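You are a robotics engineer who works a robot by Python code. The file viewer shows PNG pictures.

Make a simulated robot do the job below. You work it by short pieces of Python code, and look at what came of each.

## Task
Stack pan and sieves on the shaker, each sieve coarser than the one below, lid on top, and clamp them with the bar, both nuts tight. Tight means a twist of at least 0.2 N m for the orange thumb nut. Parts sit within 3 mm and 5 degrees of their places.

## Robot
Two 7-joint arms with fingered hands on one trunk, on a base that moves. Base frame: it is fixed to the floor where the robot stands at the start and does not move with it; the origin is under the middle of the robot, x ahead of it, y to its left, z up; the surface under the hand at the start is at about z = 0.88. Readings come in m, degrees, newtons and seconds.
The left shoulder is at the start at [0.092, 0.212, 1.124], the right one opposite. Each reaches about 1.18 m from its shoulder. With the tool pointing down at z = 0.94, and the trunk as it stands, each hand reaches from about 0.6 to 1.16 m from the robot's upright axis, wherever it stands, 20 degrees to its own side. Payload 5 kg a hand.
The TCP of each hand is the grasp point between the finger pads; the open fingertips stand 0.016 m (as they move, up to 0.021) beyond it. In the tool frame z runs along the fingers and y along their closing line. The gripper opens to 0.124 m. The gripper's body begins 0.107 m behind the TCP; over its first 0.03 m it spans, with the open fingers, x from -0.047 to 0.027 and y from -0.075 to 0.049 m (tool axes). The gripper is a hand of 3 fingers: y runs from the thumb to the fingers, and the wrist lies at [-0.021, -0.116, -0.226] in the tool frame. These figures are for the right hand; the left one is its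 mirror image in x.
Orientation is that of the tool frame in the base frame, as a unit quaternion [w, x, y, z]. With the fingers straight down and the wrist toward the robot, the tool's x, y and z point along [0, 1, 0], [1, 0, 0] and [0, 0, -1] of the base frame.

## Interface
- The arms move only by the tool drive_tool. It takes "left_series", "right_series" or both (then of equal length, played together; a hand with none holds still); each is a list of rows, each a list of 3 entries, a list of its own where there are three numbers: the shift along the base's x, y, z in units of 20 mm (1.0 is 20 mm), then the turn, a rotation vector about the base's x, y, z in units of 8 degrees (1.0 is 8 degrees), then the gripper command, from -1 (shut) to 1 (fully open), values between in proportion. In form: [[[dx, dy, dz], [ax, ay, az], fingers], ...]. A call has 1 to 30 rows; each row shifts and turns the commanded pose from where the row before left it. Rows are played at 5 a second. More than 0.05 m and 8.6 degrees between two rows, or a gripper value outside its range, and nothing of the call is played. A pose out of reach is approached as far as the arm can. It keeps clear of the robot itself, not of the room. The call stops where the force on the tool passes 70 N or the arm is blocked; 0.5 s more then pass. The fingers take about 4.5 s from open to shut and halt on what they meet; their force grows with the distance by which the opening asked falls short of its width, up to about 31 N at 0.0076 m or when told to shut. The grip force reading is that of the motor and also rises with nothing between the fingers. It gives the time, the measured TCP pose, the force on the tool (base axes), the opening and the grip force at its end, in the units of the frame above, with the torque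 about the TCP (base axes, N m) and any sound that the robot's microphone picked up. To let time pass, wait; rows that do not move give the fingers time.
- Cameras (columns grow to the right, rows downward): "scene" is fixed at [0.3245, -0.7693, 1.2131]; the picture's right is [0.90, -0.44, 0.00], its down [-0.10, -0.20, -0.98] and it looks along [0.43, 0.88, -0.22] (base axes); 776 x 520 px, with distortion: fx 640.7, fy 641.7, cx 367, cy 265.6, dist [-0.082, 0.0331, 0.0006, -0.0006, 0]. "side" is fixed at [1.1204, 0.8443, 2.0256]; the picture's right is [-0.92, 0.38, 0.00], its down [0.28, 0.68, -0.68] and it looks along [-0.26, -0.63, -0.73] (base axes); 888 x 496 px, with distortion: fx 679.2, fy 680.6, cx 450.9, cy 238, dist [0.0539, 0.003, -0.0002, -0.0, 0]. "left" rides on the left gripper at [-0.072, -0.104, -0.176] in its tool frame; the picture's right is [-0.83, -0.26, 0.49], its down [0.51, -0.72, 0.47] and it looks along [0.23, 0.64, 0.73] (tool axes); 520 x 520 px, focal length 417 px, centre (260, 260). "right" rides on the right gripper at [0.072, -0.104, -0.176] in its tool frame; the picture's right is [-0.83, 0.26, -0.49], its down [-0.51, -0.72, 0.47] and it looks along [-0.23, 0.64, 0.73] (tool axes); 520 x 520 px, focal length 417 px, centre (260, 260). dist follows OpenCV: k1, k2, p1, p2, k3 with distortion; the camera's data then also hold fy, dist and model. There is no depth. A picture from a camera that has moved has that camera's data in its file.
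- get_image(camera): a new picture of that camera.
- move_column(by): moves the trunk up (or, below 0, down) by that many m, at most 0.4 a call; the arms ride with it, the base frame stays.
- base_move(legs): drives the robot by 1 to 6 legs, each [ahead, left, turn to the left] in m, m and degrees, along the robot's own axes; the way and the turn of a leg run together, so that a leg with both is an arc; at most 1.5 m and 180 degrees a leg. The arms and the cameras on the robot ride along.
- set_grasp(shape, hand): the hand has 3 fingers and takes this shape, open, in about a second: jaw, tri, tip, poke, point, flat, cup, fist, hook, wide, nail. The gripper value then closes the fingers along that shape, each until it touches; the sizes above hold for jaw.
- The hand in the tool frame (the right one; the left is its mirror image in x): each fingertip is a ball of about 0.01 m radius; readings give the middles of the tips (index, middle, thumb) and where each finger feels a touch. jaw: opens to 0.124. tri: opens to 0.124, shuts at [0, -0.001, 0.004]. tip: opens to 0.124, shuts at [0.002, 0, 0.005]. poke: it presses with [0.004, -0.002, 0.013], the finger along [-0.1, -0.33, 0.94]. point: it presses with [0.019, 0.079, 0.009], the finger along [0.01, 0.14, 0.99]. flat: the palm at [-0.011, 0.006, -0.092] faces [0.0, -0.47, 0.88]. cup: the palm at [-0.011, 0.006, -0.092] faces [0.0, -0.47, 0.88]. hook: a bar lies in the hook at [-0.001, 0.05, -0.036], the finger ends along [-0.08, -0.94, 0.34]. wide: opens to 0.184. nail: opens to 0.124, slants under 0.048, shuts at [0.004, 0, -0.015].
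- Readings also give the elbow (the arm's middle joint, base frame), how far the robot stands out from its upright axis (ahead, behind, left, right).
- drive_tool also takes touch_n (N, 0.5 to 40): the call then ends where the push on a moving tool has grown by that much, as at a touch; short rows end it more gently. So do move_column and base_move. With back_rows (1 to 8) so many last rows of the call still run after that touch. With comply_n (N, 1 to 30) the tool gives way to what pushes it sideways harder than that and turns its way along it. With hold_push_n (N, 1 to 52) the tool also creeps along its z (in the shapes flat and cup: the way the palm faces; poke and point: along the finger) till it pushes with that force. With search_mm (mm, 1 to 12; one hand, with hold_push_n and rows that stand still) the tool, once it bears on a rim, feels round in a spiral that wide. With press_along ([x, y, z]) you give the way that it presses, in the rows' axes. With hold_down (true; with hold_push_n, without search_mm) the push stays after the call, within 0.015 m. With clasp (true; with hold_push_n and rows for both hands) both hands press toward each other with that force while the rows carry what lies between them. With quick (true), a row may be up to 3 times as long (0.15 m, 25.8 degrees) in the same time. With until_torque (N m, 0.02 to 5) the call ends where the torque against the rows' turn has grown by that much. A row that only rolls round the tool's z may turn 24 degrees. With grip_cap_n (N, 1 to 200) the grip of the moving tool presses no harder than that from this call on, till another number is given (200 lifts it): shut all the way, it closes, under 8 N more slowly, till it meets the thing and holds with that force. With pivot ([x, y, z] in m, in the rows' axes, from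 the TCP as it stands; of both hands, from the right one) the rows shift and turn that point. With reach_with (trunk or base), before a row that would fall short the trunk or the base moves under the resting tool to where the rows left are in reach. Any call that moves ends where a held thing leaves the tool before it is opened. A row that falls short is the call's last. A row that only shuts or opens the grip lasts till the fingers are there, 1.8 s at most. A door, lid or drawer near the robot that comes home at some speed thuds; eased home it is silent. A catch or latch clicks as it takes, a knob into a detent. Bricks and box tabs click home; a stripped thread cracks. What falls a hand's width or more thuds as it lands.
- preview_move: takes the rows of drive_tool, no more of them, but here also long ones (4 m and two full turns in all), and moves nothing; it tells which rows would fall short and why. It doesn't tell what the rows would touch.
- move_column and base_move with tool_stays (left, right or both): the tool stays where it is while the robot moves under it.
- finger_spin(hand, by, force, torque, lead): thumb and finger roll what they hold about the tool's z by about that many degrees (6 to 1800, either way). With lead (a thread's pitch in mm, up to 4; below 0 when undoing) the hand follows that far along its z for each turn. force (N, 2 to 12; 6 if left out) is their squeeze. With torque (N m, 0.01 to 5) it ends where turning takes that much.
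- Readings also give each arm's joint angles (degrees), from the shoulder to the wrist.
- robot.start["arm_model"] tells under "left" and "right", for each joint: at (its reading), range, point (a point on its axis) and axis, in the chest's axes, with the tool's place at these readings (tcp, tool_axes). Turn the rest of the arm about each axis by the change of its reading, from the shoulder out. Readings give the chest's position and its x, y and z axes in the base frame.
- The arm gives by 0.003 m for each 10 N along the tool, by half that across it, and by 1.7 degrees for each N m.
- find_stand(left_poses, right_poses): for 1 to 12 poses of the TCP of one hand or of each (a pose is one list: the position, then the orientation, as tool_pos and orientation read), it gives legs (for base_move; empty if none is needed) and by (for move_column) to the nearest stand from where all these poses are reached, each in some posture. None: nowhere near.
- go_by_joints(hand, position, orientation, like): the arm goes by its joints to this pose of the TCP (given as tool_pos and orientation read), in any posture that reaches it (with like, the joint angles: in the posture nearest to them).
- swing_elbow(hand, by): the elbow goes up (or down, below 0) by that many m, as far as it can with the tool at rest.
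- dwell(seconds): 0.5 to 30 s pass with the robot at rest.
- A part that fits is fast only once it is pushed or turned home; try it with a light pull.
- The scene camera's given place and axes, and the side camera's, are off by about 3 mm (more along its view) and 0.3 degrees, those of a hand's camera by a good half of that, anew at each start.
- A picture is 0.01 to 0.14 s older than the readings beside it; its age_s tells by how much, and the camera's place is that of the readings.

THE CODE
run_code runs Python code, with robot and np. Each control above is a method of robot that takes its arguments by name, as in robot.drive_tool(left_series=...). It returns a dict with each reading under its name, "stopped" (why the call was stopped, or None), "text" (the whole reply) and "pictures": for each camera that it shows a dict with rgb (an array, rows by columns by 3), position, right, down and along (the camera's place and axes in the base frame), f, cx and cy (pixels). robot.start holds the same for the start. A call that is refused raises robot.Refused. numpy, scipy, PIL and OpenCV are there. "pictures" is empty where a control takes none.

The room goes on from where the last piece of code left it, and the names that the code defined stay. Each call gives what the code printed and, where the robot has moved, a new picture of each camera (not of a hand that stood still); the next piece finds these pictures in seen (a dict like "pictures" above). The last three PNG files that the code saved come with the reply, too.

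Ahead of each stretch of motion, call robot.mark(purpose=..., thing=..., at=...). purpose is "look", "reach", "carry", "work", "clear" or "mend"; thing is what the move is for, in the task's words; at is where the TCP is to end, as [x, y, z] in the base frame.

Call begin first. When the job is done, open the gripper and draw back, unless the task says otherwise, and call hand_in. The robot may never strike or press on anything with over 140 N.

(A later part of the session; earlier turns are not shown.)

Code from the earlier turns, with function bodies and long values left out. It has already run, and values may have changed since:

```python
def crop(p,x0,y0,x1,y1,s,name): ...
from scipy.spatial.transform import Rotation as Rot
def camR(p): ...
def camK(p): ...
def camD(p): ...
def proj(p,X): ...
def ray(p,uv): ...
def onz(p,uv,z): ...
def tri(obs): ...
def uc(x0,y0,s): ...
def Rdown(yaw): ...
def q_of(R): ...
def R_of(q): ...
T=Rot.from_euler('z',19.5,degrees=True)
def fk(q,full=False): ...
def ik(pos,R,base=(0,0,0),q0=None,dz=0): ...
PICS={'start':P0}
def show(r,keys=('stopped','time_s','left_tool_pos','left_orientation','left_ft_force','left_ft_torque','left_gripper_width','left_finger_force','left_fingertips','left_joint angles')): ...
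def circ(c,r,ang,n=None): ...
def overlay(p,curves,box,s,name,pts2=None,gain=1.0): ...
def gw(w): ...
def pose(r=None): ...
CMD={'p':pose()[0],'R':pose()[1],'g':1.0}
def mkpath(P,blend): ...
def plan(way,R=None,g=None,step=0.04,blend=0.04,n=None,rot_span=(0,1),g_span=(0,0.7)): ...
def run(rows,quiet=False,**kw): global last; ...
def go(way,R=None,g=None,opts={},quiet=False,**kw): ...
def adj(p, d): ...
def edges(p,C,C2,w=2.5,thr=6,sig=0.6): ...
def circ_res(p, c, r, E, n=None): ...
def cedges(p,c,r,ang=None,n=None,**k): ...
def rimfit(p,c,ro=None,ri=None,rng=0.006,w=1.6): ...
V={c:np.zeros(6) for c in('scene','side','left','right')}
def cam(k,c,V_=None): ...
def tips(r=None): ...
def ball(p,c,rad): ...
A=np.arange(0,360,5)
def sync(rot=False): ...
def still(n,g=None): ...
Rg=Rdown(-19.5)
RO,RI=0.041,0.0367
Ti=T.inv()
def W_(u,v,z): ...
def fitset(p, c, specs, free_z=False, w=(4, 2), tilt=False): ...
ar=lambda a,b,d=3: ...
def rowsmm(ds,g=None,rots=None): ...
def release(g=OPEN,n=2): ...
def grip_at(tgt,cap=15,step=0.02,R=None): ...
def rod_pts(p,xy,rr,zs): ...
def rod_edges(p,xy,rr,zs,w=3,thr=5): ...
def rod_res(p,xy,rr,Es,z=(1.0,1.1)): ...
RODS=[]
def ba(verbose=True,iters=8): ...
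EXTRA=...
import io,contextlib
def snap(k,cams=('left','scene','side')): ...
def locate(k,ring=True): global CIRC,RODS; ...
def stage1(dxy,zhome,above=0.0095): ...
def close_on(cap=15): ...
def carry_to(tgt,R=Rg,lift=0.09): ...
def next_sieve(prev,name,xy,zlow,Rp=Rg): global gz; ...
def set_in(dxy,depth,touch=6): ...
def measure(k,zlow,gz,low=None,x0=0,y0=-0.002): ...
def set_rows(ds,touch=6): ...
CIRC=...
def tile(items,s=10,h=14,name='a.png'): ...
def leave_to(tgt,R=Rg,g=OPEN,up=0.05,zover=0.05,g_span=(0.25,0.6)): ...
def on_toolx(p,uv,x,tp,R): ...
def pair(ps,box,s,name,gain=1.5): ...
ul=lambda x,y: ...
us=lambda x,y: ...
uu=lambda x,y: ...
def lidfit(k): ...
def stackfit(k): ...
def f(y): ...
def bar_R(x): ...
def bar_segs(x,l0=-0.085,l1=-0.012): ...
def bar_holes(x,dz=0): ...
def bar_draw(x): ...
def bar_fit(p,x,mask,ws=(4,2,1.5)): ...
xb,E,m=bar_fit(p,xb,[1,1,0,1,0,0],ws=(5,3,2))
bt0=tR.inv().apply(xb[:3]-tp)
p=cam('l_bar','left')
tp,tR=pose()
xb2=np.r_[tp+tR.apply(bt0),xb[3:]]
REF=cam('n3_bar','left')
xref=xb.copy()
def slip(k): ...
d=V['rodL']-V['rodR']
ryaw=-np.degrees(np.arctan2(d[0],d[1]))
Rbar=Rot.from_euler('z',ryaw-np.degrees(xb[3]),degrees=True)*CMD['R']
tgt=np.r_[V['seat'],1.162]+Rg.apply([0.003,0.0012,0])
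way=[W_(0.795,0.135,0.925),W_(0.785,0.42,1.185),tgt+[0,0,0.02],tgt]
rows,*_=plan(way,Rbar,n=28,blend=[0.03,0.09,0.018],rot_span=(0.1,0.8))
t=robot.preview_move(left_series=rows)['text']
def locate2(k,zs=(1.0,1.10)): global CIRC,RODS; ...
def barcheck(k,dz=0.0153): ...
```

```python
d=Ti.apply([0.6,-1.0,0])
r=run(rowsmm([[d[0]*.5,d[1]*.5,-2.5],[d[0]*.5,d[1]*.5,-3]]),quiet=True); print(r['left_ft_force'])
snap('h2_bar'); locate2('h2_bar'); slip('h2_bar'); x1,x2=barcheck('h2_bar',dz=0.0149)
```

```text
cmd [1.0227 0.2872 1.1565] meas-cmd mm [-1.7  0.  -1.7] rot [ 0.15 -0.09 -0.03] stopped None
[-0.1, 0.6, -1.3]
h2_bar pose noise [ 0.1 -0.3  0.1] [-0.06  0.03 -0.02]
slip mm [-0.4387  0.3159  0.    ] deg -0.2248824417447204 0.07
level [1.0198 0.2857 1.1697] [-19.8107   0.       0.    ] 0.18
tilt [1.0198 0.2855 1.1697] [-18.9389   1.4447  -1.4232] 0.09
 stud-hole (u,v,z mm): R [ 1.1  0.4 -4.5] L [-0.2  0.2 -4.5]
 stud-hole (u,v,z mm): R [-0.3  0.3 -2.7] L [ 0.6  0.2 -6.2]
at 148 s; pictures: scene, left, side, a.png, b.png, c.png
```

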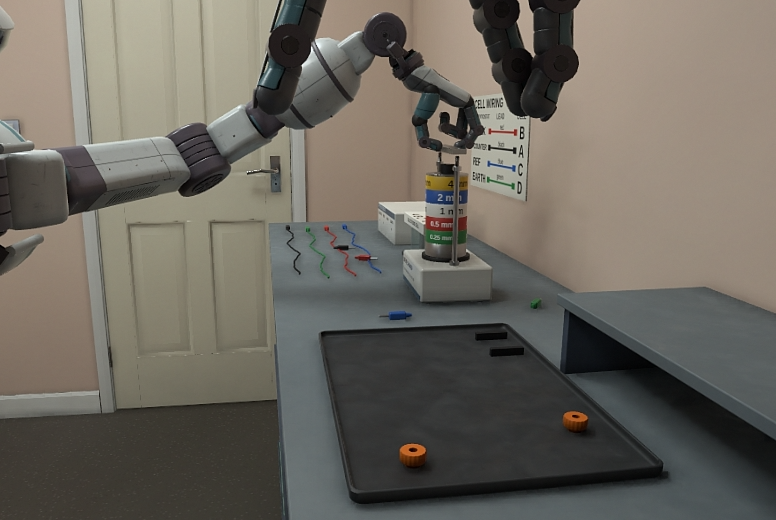

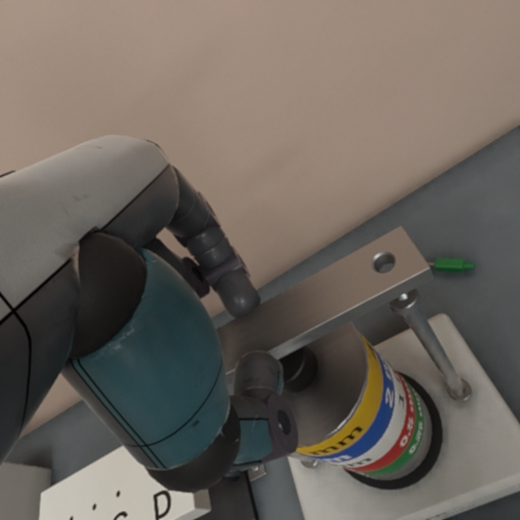

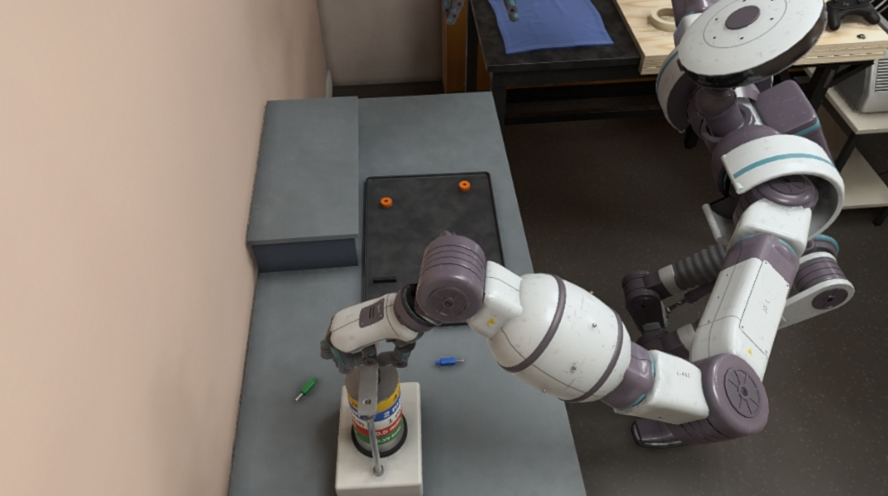

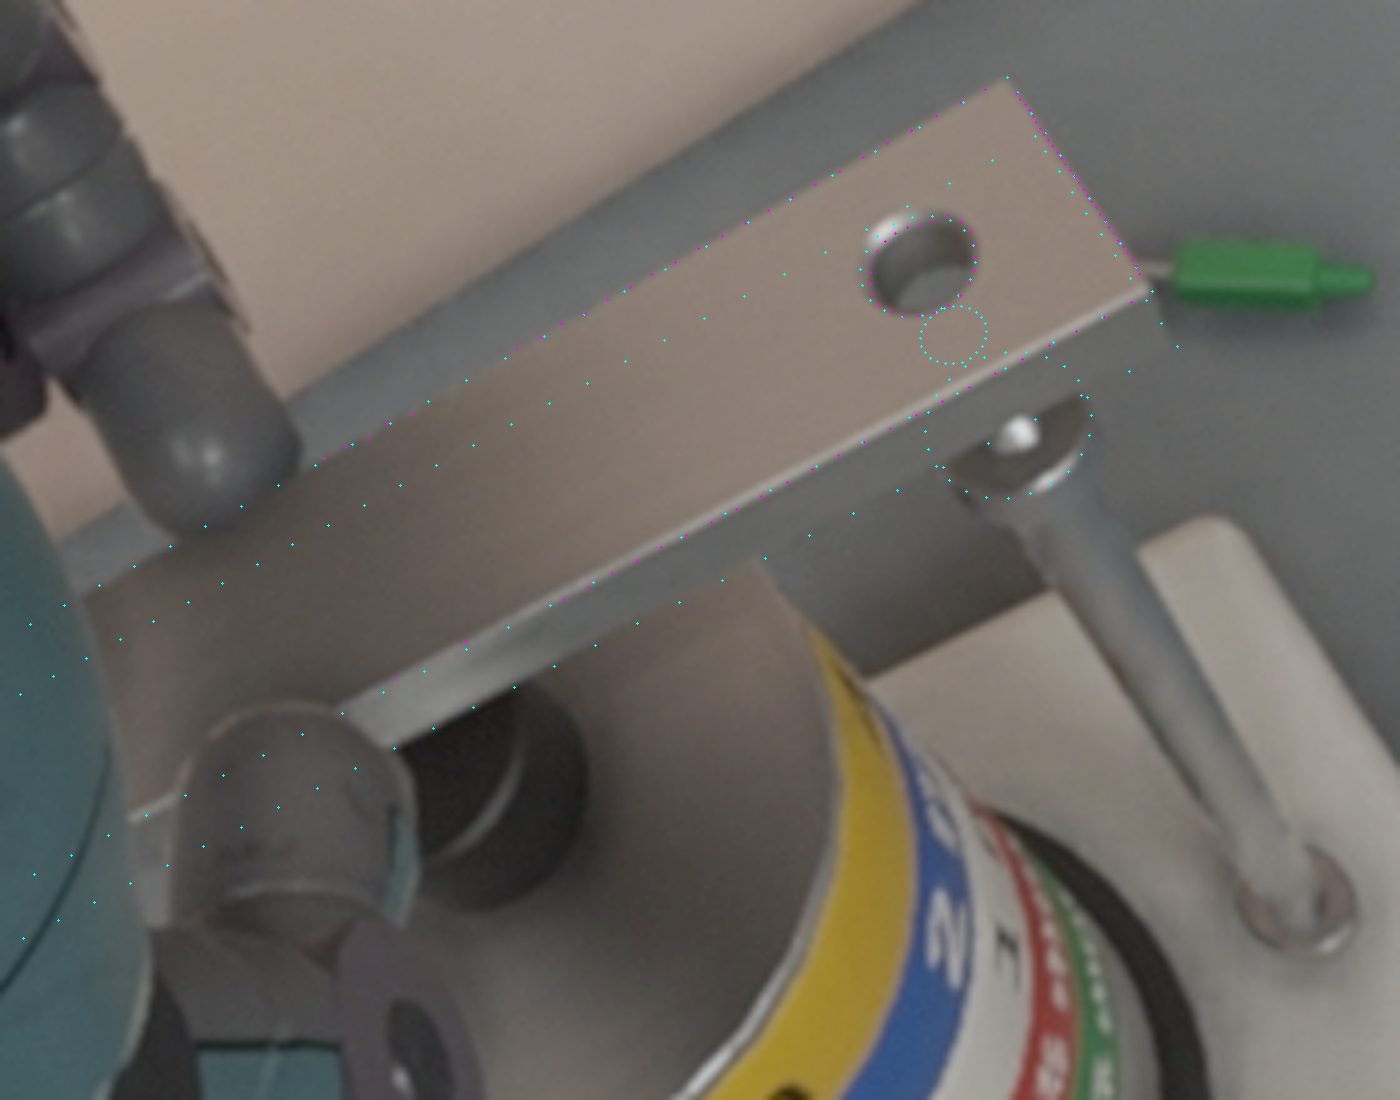

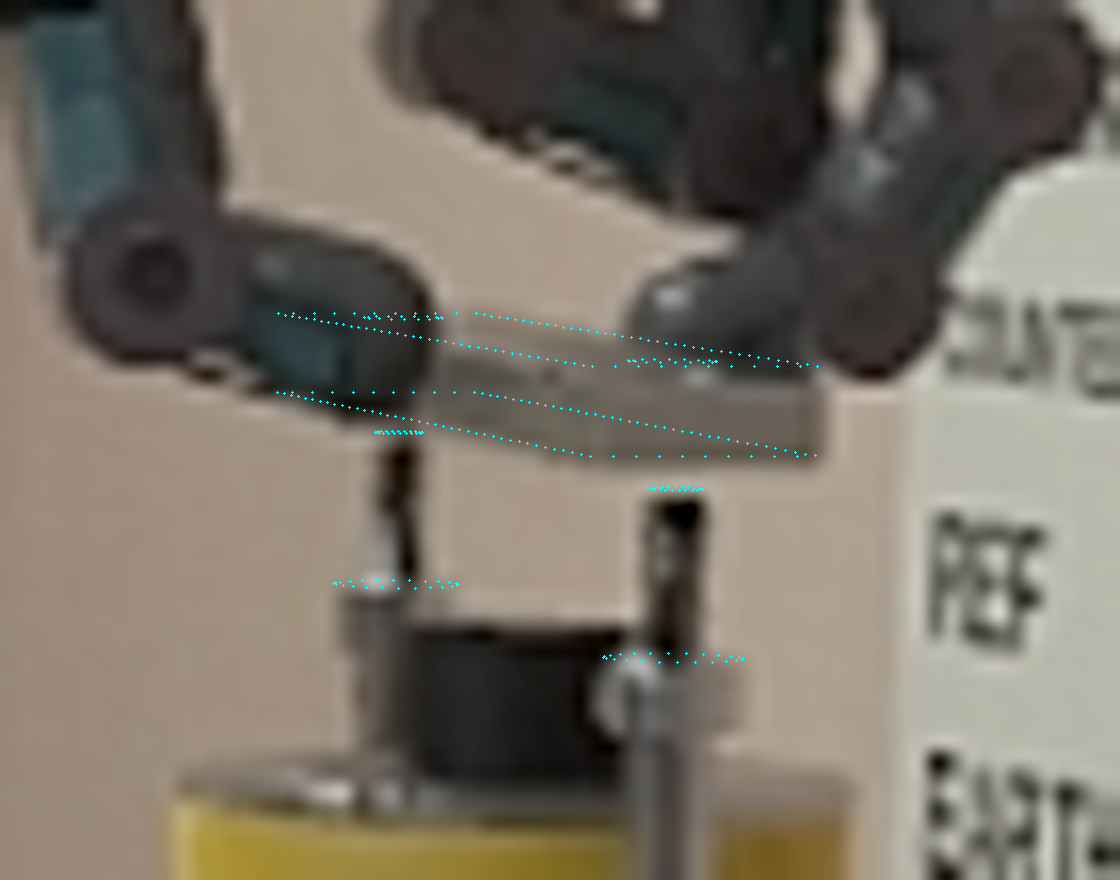

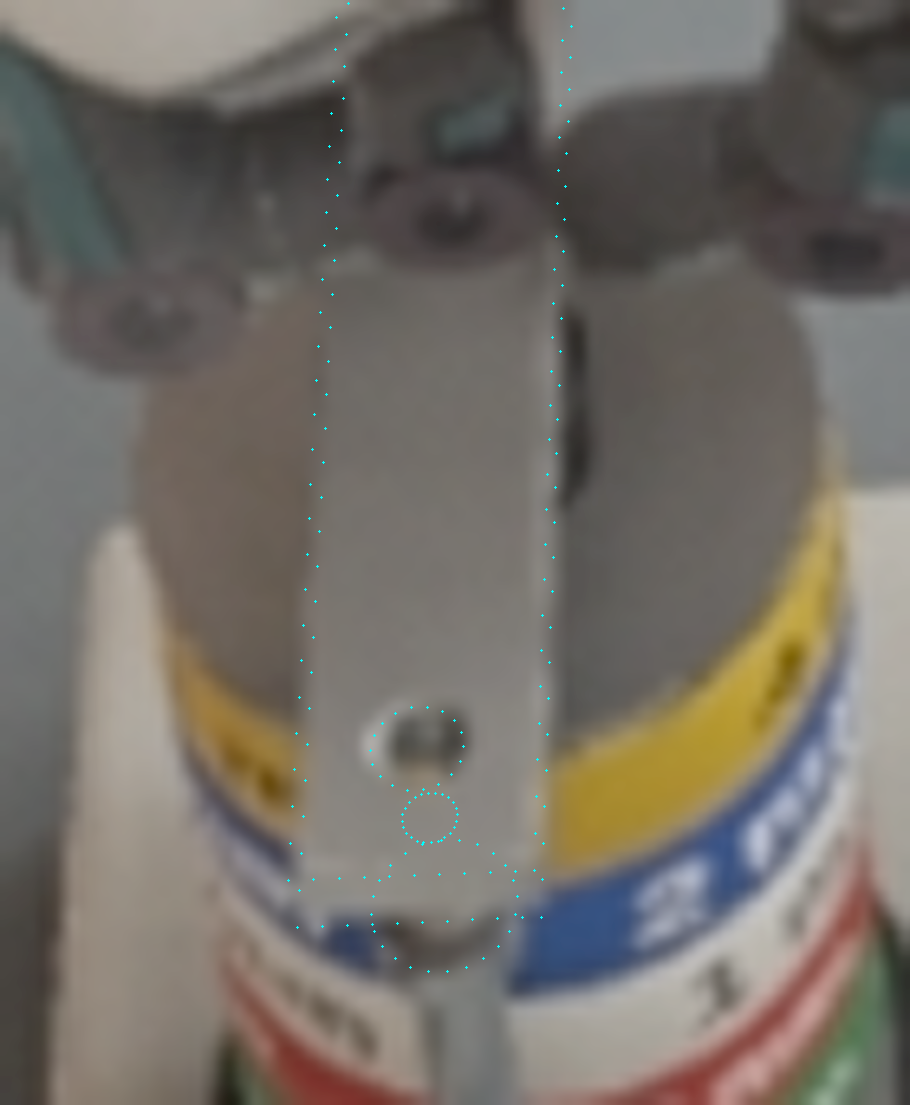

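```python
r=set_rows([[0.4,0.1,-1.5],[0,0,-1.5],[0,0,-1.5],[0,0,-1.5],[0,0,-1.5],[0,0,-1.5]],touch=2)
snap('h3_bar'); q=dict(REF); q['rgb']=PICS['h3_bar']['left']['rgb']
x,E,m=bar_fit(q,xref,[1,1,0,1,0,0],ws=(6,3,2)); dh=(bar_holes(x)[0]-bar_holes(xref)[0])*1000; print('near hole shift in hand',dh,m)
if not r['stopped'] and np.linalg.norm(dh-[-0.7,0.4,0])<0.8 and m<0.4:
    r=set_rows([[0,0,-2.5]]*4+[[0,0,-2],[0,0,-1.5],[0,0,-1.2],[0,0,-1],[0,0,-0.8]],touch=2.5)
    snap('h3_bar')
k='h3_bar'; print(r.get('left_touch'))
overlay(cam(k,'left'),[],(200,210,480,430),4,'a.png',gain=1.4)
overlay(cam(k,'scene'),[],(410,125,490,185),13,'b.png',gain=1.2)
overlay(cam(k,'side'),[],(335,345,405,430),10,'c.png',gain=1.3)
```

```text
cmd [1.0231 0.2873 1.1475] meas-cmd mm [ 0.6 -1.  -1.8] rot [ 0.15 -0.09 -0.03] stopped None
{'left_tool_pos': [1.0237, 0.2863, 1.1457], 'left_ft_force': [-0.2, -0.5, -1.4], 'left_ft_torque': [-0.03, 0.02, 0.01], 'left_gripper_width': 0.0215}
[]
near hole shift in hand [-0.7866  0.5256  0.    ] 0.12
cmd [1.0231 0.2873 1.131 ] meas-cmd mm [-0.7  1.9 -0.1] rot [ 0.15 -0.09 -0.03] stopped None
{'left_tool_pos': [1.0224, 0.2892, 1.1309], 'left_ft_force': [0.7, -0.3, 0.2], 'left_ft_torque': [0.03, 0.01, 0.01], 'left_gripper_width': 0.0215}
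[]
[[-0.0053, 0.012, -0.0156], None, [-0.0027, -0.0136, -0.0151]]
at 152 s; pictures: scene, left, side, a.png, b.png, c.png
```

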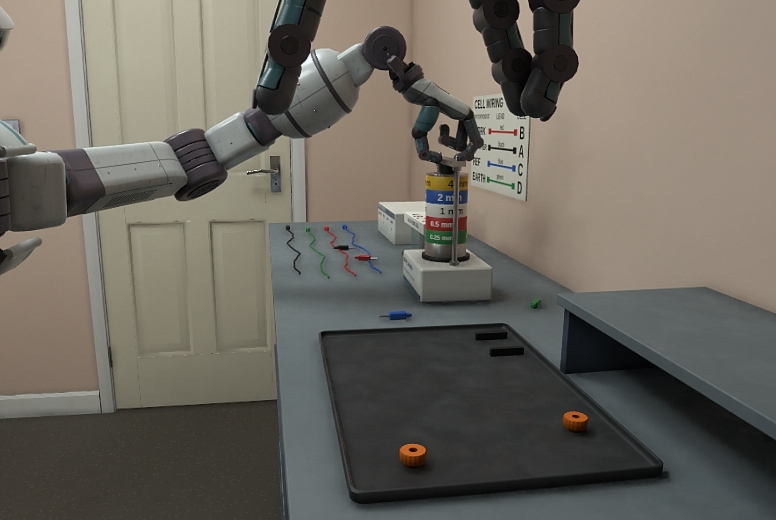

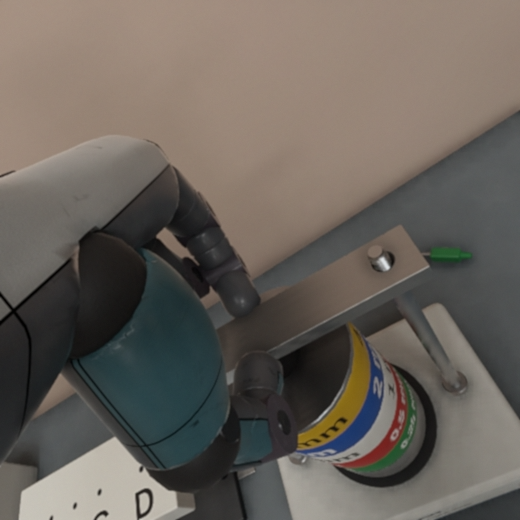

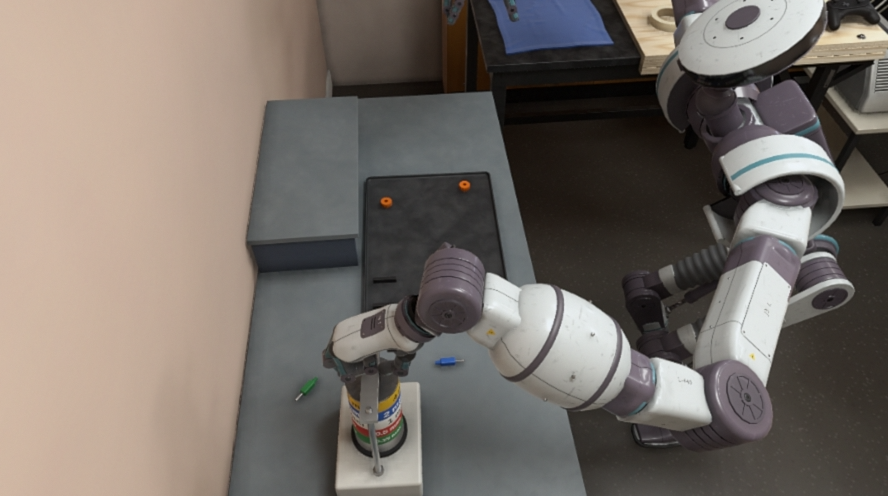

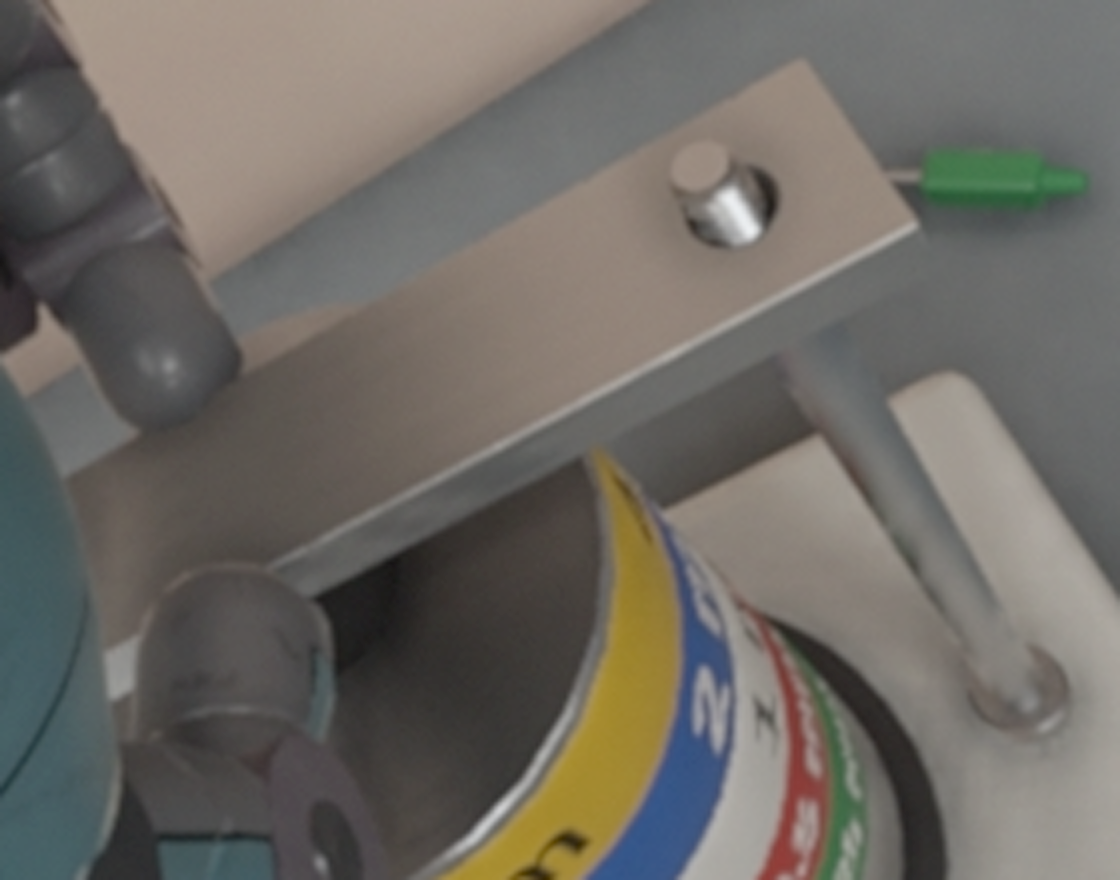

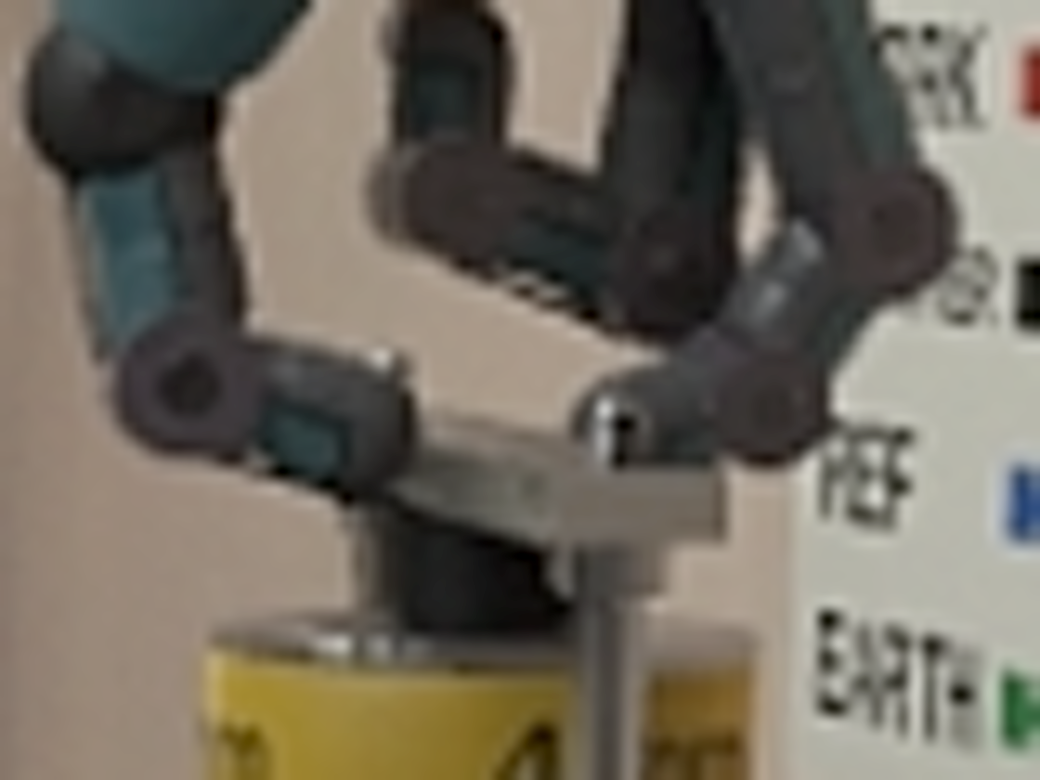

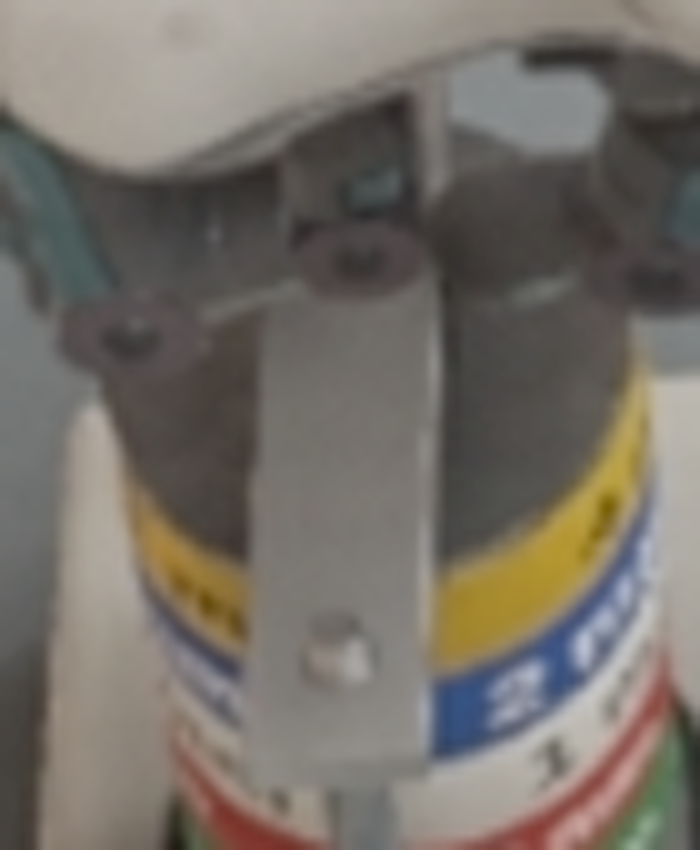

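```python
NO=gw(0.039)
robot.mark(purpose='clear',thing='bar',at=(pose()[0]+[0,0,0.04]).tolist())
r=run(still(1,NO),quiet=True); print(r['left_gripper_width'],r['left_finger_force'],r.get('left_touch'),r['left_ft_force'])
assert r['left_gripper_width']>0.03 and not r.get('left_touch') and r['left_finger_force']<1
snap('r_bar')
Rn=Rdown(-35); PIN=np.array([-0.004,-0.0005,0])
tgt=np.r_[V['nutA'][:2],0.892]-Rn.apply(PIN)
robot.mark(purpose='reach',thing='thumb nut',at=[*tgt[:2],0.8825])
rows=leave_to(tgt,R=Rn,g=NO,up=0.045,zover=0.09); t=robot.preview_move(left_series=rows)['text']; assert t.startswith('every row'),t
r=run(rows)
def nutfit(k,c0,free_z=False,tilt=False,ws=(5,3,2),draw=True):
    p=cam(k,'left'); tp,tR=pose(); yaw=np.degrees(np.arctan2(*tR.apply([0,1,0])[[1,0]]))
    x,E,m=fitset(p,c0,[(0,.0041,ar(0,360,12))],w=ws)
    print('nut top',x[:3],m,len(E),'in tool',(tR.inv().apply(x[:3]-tp)*1000).round(1))
    if draw: overlay(p,[circ(x[:3],.0135,A),circ(x[:3]-[0,0,.012],.0135,A),circ(x[:3]-[0,0,.016],.008,A)],(195,270,335,420),7,'a.png',E,gain=1.5)
    return x
snap('at_nutA'); xn=nutfit('at_nutA',V['nutA'])
```

```text
cmd [1.0231 0.2873 1.131 ] meas-cmd mm [-1.1  0.9 -1. ] rot [ 0.15 -0.09 -0.03] stopped None
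0.0386 0.1 None [0.0, 0.2, -0.3]
time_s: 158.5
left_tool_pos: [0.6218, -0.2737, 0.8905]
left_orientation: [0.0, 0.887, 0.462, 0.0]
left_ft_force: [0.6, 0.3, 0.2]
left_ft_torque: [0.03, -0.02, -0.01]
left_gripper_width: 0.0385
left_finger_force: 0.1
left_shape: nail
left_fingertips: [[-0.0034, 0.0301, -0.0142], [0.013, -0.0047, -0.0569], [-0.0023, -0.0298, -0.0159]]
left_joint angles: [112.2, 24.9, -78.4, 118.9, 47.3, -91.6, 73.9]
left_elbow: [0.6745, 0.2228, 1.0366]
left joints allow a turn about the tool's z of: [240.0, -100.0]
robot x, y, heading: [0.0455, 0.0533, -20.6]
cmd [ 0.6225 -0.2751  0.892 ] meas-cmd mm [-0.7  1.4 -1.5] rot [0.   0.   0.03] stopped None
nut top [ 0.6192 -0.2782  0.9023] 0.06 30 in tool [ -5.2   0.4 -11.8]
at 159 s; pictures: scene, left, side, a.png
```

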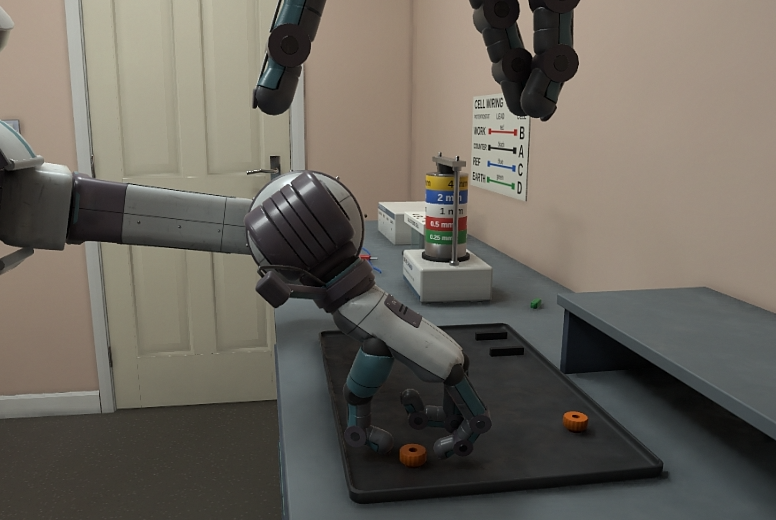

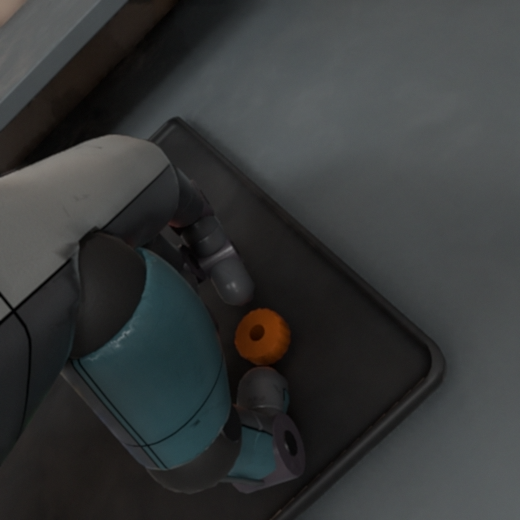

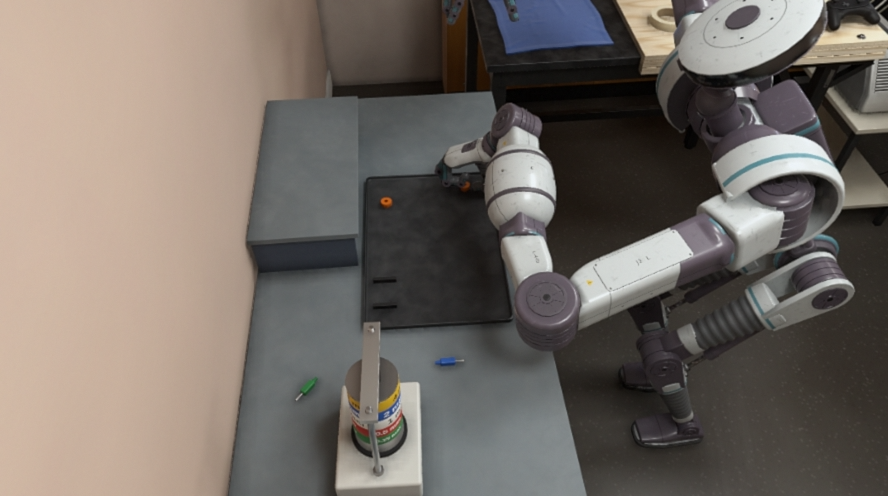

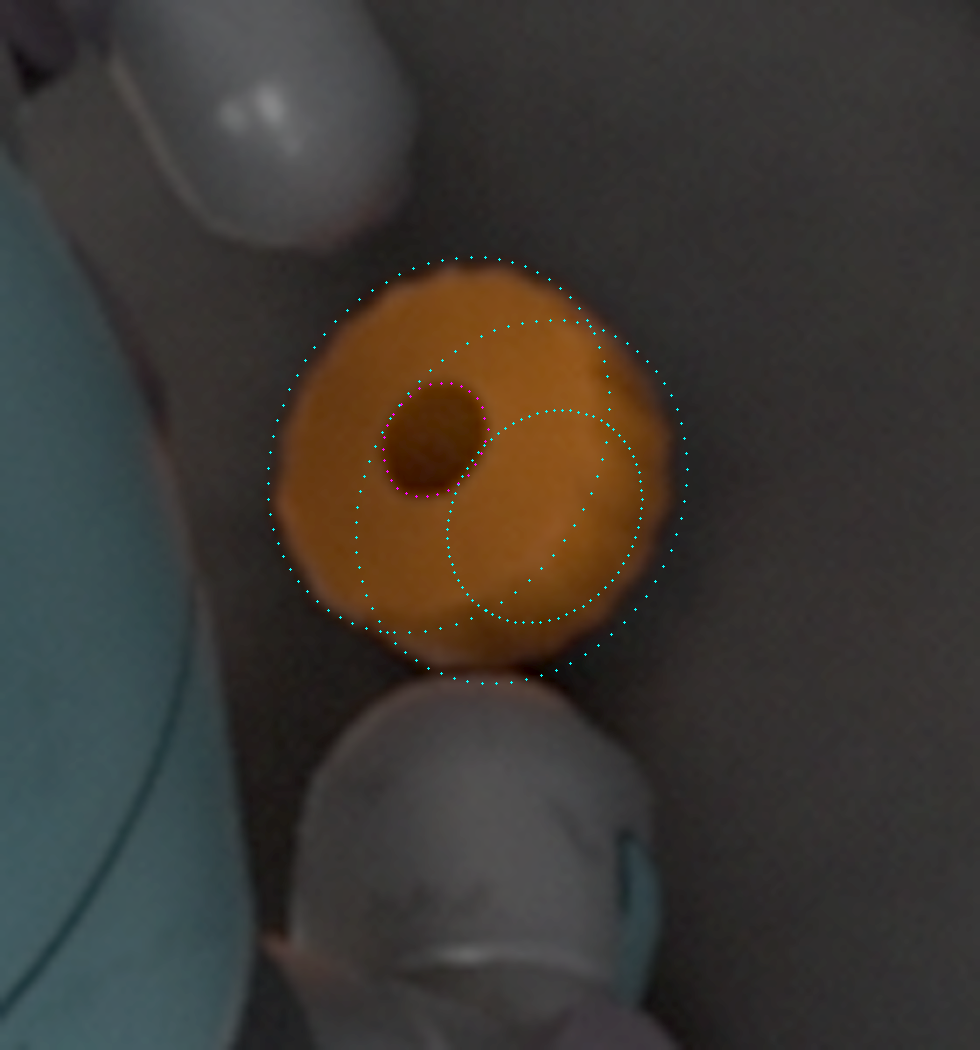

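```python
def nut_pick(xn,Rn):
    tp,tR=pose(); t=tR.inv().apply(xn[:3]-tp)*1000; d=Rn.apply([t[0]+3.7,t[1]+0.3,0]); dz=(tp[2]-0.8826)*1000
    r=set_rows([[d[0]*.6,d[1]*.6,-dz*.3],[d[0]*.4,d[1]*.4,-dz*.3],[0,0,-dz*.2],[0,0,-dz*.12],[0,0,-dz*.08]],touch=2.5); print(r.get('left_touch'))
    snap('tmp',cams=('left',)); x=nutfit('tmp',xn[:3],draw=False); tp,tR=pose(); t=tR.inv().apply(x[:3]-tp)*1000
    return t
t=nut_pick(xn,Rn)
if abs(t[0]+3.7)<1.5 and t[2]<-18.3:
    r=run(still(2,-1),grip_cap_n=7)
    snap('g_nutA'); xn=nutfit('g_nutA',xn[:3]); tp,tR=pose(); nin=tR.inv().apply(xn[:3]-tp)
    overlay(cam('g_nutA','scene'),[],(350,400,490,490),8,'b.png',gain=1.8)
```

```text
cmd [ 0.6222 -0.2767  0.8841] meas-cmd mm [ 0.2  0.1 -1.5] rot [0.   0.   0.03] stopped None
{'left_tool_pos': [0.6224, -0.2766, 0.8826], 'left_ft_force': [-0.3, 0.5, -0.5], 'left_ft_torque': [0.01, 0.02, 0.03], 'left_gripper_width': 0.0385}
[]
None
nut top [ 0.6192 -0.2785  0.9023] 0.07 30 in tool [ -3.4  -1.5 -19.7]
time_s: 161.7
left_tool_pos: [0.6225, -0.2763, 0.8823]
left_orientation: [0.0, 0.887, 0.462, 0.0]
left_ft_force: [0.0, -0.1, 0.2]
left_mean force: [-0.1, -0.06, -0.11]
left_ft_torque: [0.0, -0.01, -0.03]
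left_gripper_width: 0.0187
left_finger_force: 6.5
left_shape: nail
left_fingertips: [[-0.0051, 0.018, -0.0141], [0.0129, -0.0049, -0.0663], [-0.0027, -0.0231, -0.0172]]
left_touch: [[-0.0057, 0.0111, -0.0137], -, [-0.0032, -0.014, -0.0163]]
left_joint angles: [111.6, 24.7, -78.7, 118.7, 46.6, -91.3, 74.0]
left_elbow: [0.678, 0.2214, 1.0321]
left joints allow a turn about the tool's z of: [240.0, -100.0]
robot x, y, heading: [0.0455, 0.0534, -20.6]
cmd [ 0.6222 -0.2767  0.8841] meas-cmd mm [ 0.3  0.4 -1.8] rot [0.   0.   0.03] stopped None
nut top [ 0.6184 -0.2783  0.9023] 0.09 30 in tool [ -4.   -2.2 -20. ]
at 162 s; pictures: scene, left, side, a.png, b.png
```

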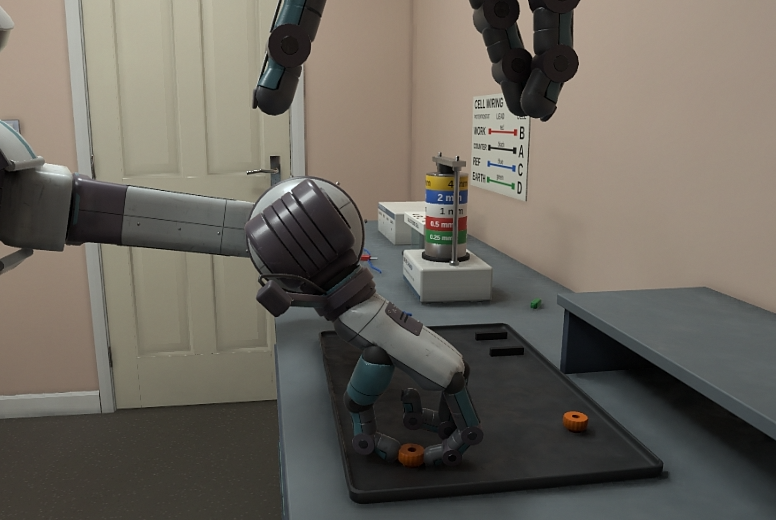

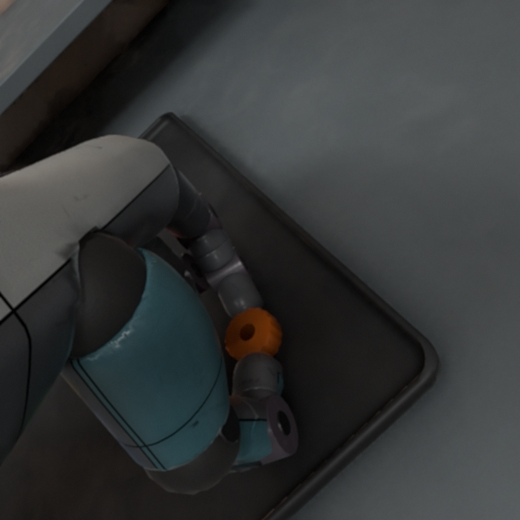

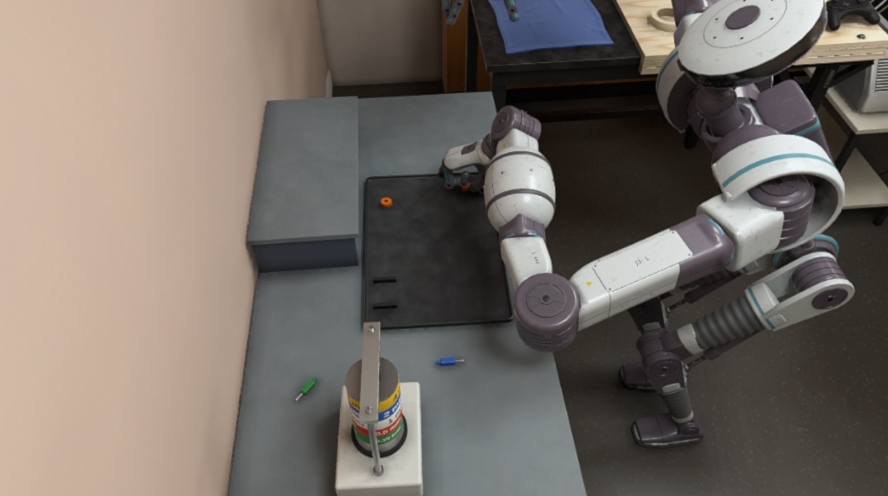

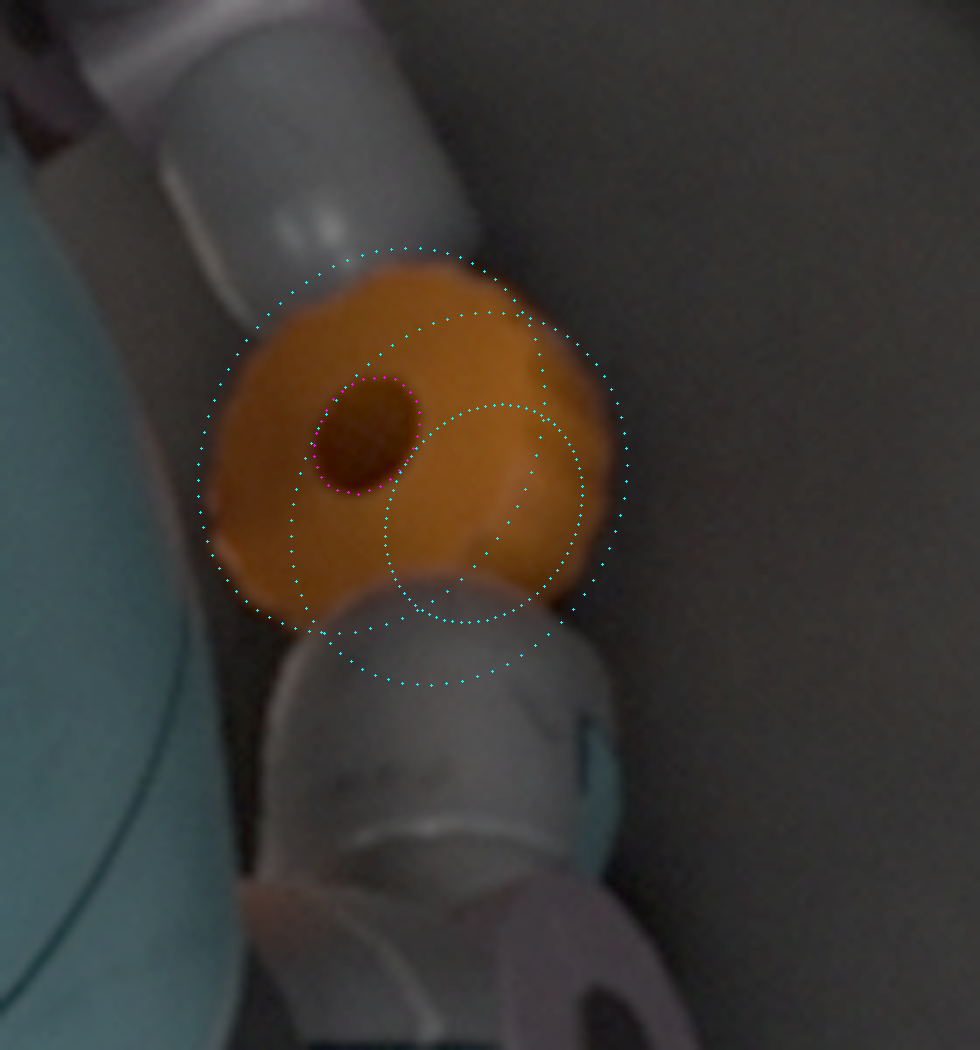

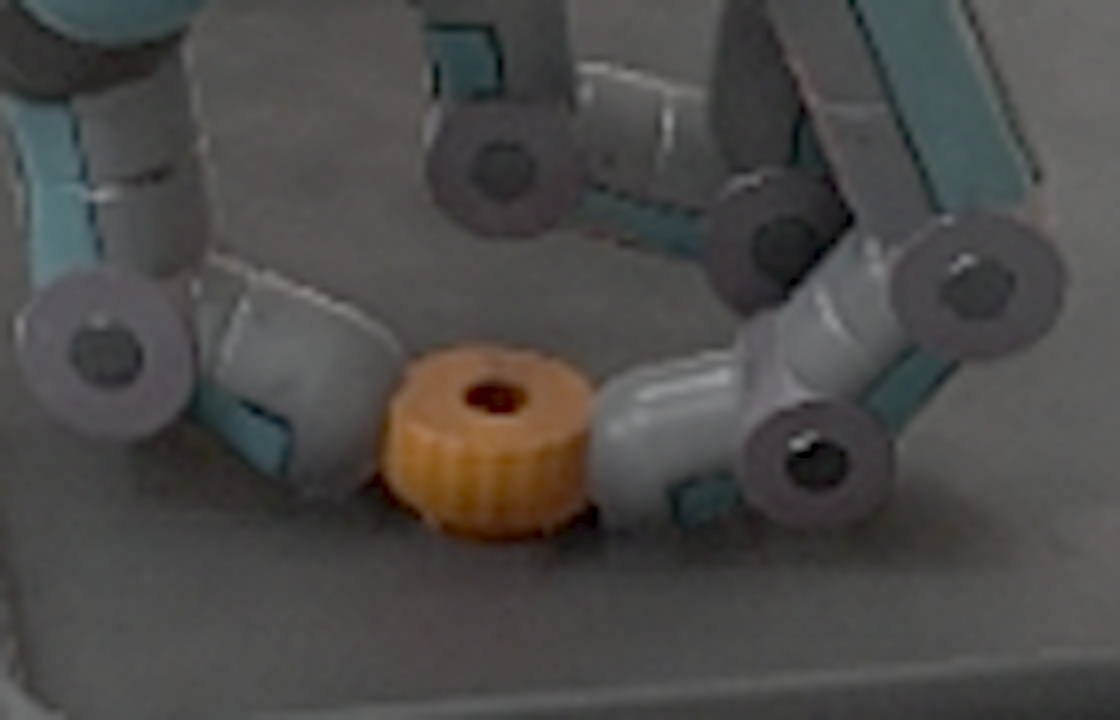

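```python
def nut_carry(xy,nin,R=Rg,first=None):
    tgt=np.r_[xy-R.apply(nin)[:2],1.1625]; p0=CMD['p'].copy(); tu,tv,_=T.apply(tgt)
    way=[p0+[0,0,0.06] if first is None else first,W_(0.775,tv-0.10,1.185),tgt+[0,0,0.02],tgt]
    rows,*_=plan(way,R,step=0.036,blend=[0.03,0.07,0.018],rot_span=(0.12,0.75))
    t=robot.preview_move(left_series=rows)['text']; assert t.startswith('every row'),t
    robot.mark(purpose='carry',thing='thumb nut',at=[*tgt[:2],1.150])
    return run(rows)
r=nut_carry(V['topR'][:2],nin)
snap('h_nutA'); tp,tR=pose(); xn=nutfit('h_nutA',tp+tR.apply(nin))
overlay(cam('h_nutA','scene'),[],(415,120,495,180),13,'b.png',gain=1.2)
```

```text
time_s: 167.0
left_tool_pos: [1.0013, 0.2255, 1.1594]
left_orientation: [-0.001, 0.816, 0.578, 0.0]
left_ft_force: [0.2, 0.6, 1.0]
left_ft_torque: [-0.01, 0.02, -0.02]
left_gripper_width: 0.0188
left_finger_force: 7.2
left_shape: nail
left_fingertips: [[-0.0057, 0.0181, -0.0144], [0.0127, -0.0032, -0.0709], [-0.004, -0.0228, -0.0154]]
left_touch: [[-0.0055, 0.0114, -0.0141], -, [-0.0037, -0.015, -0.016]]
left_joint angles: [125.5, 59.9, -57.8, 81.3, 72.3, -88.1, 17.8]
left_elbow: [0.5965, 0.501, 1.1461]
left joints allow a turn about the tool's z of: [90.0, -130.0]
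robot x, y, heading: [0.0455, 0.0534, -20.6]
cmd [1.0006 0.2229 1.1625] meas-cmd mm [ 0.7  2.6 -3.1] rot [0.09 0.07 0.12] stopped None
nut top [0.9978 0.2228 1.1794] 0.06 30 in tool [ -3.7  -2.5 -20. ]
at 167 s; pictures: scene, left, side, a.png, b.png
```

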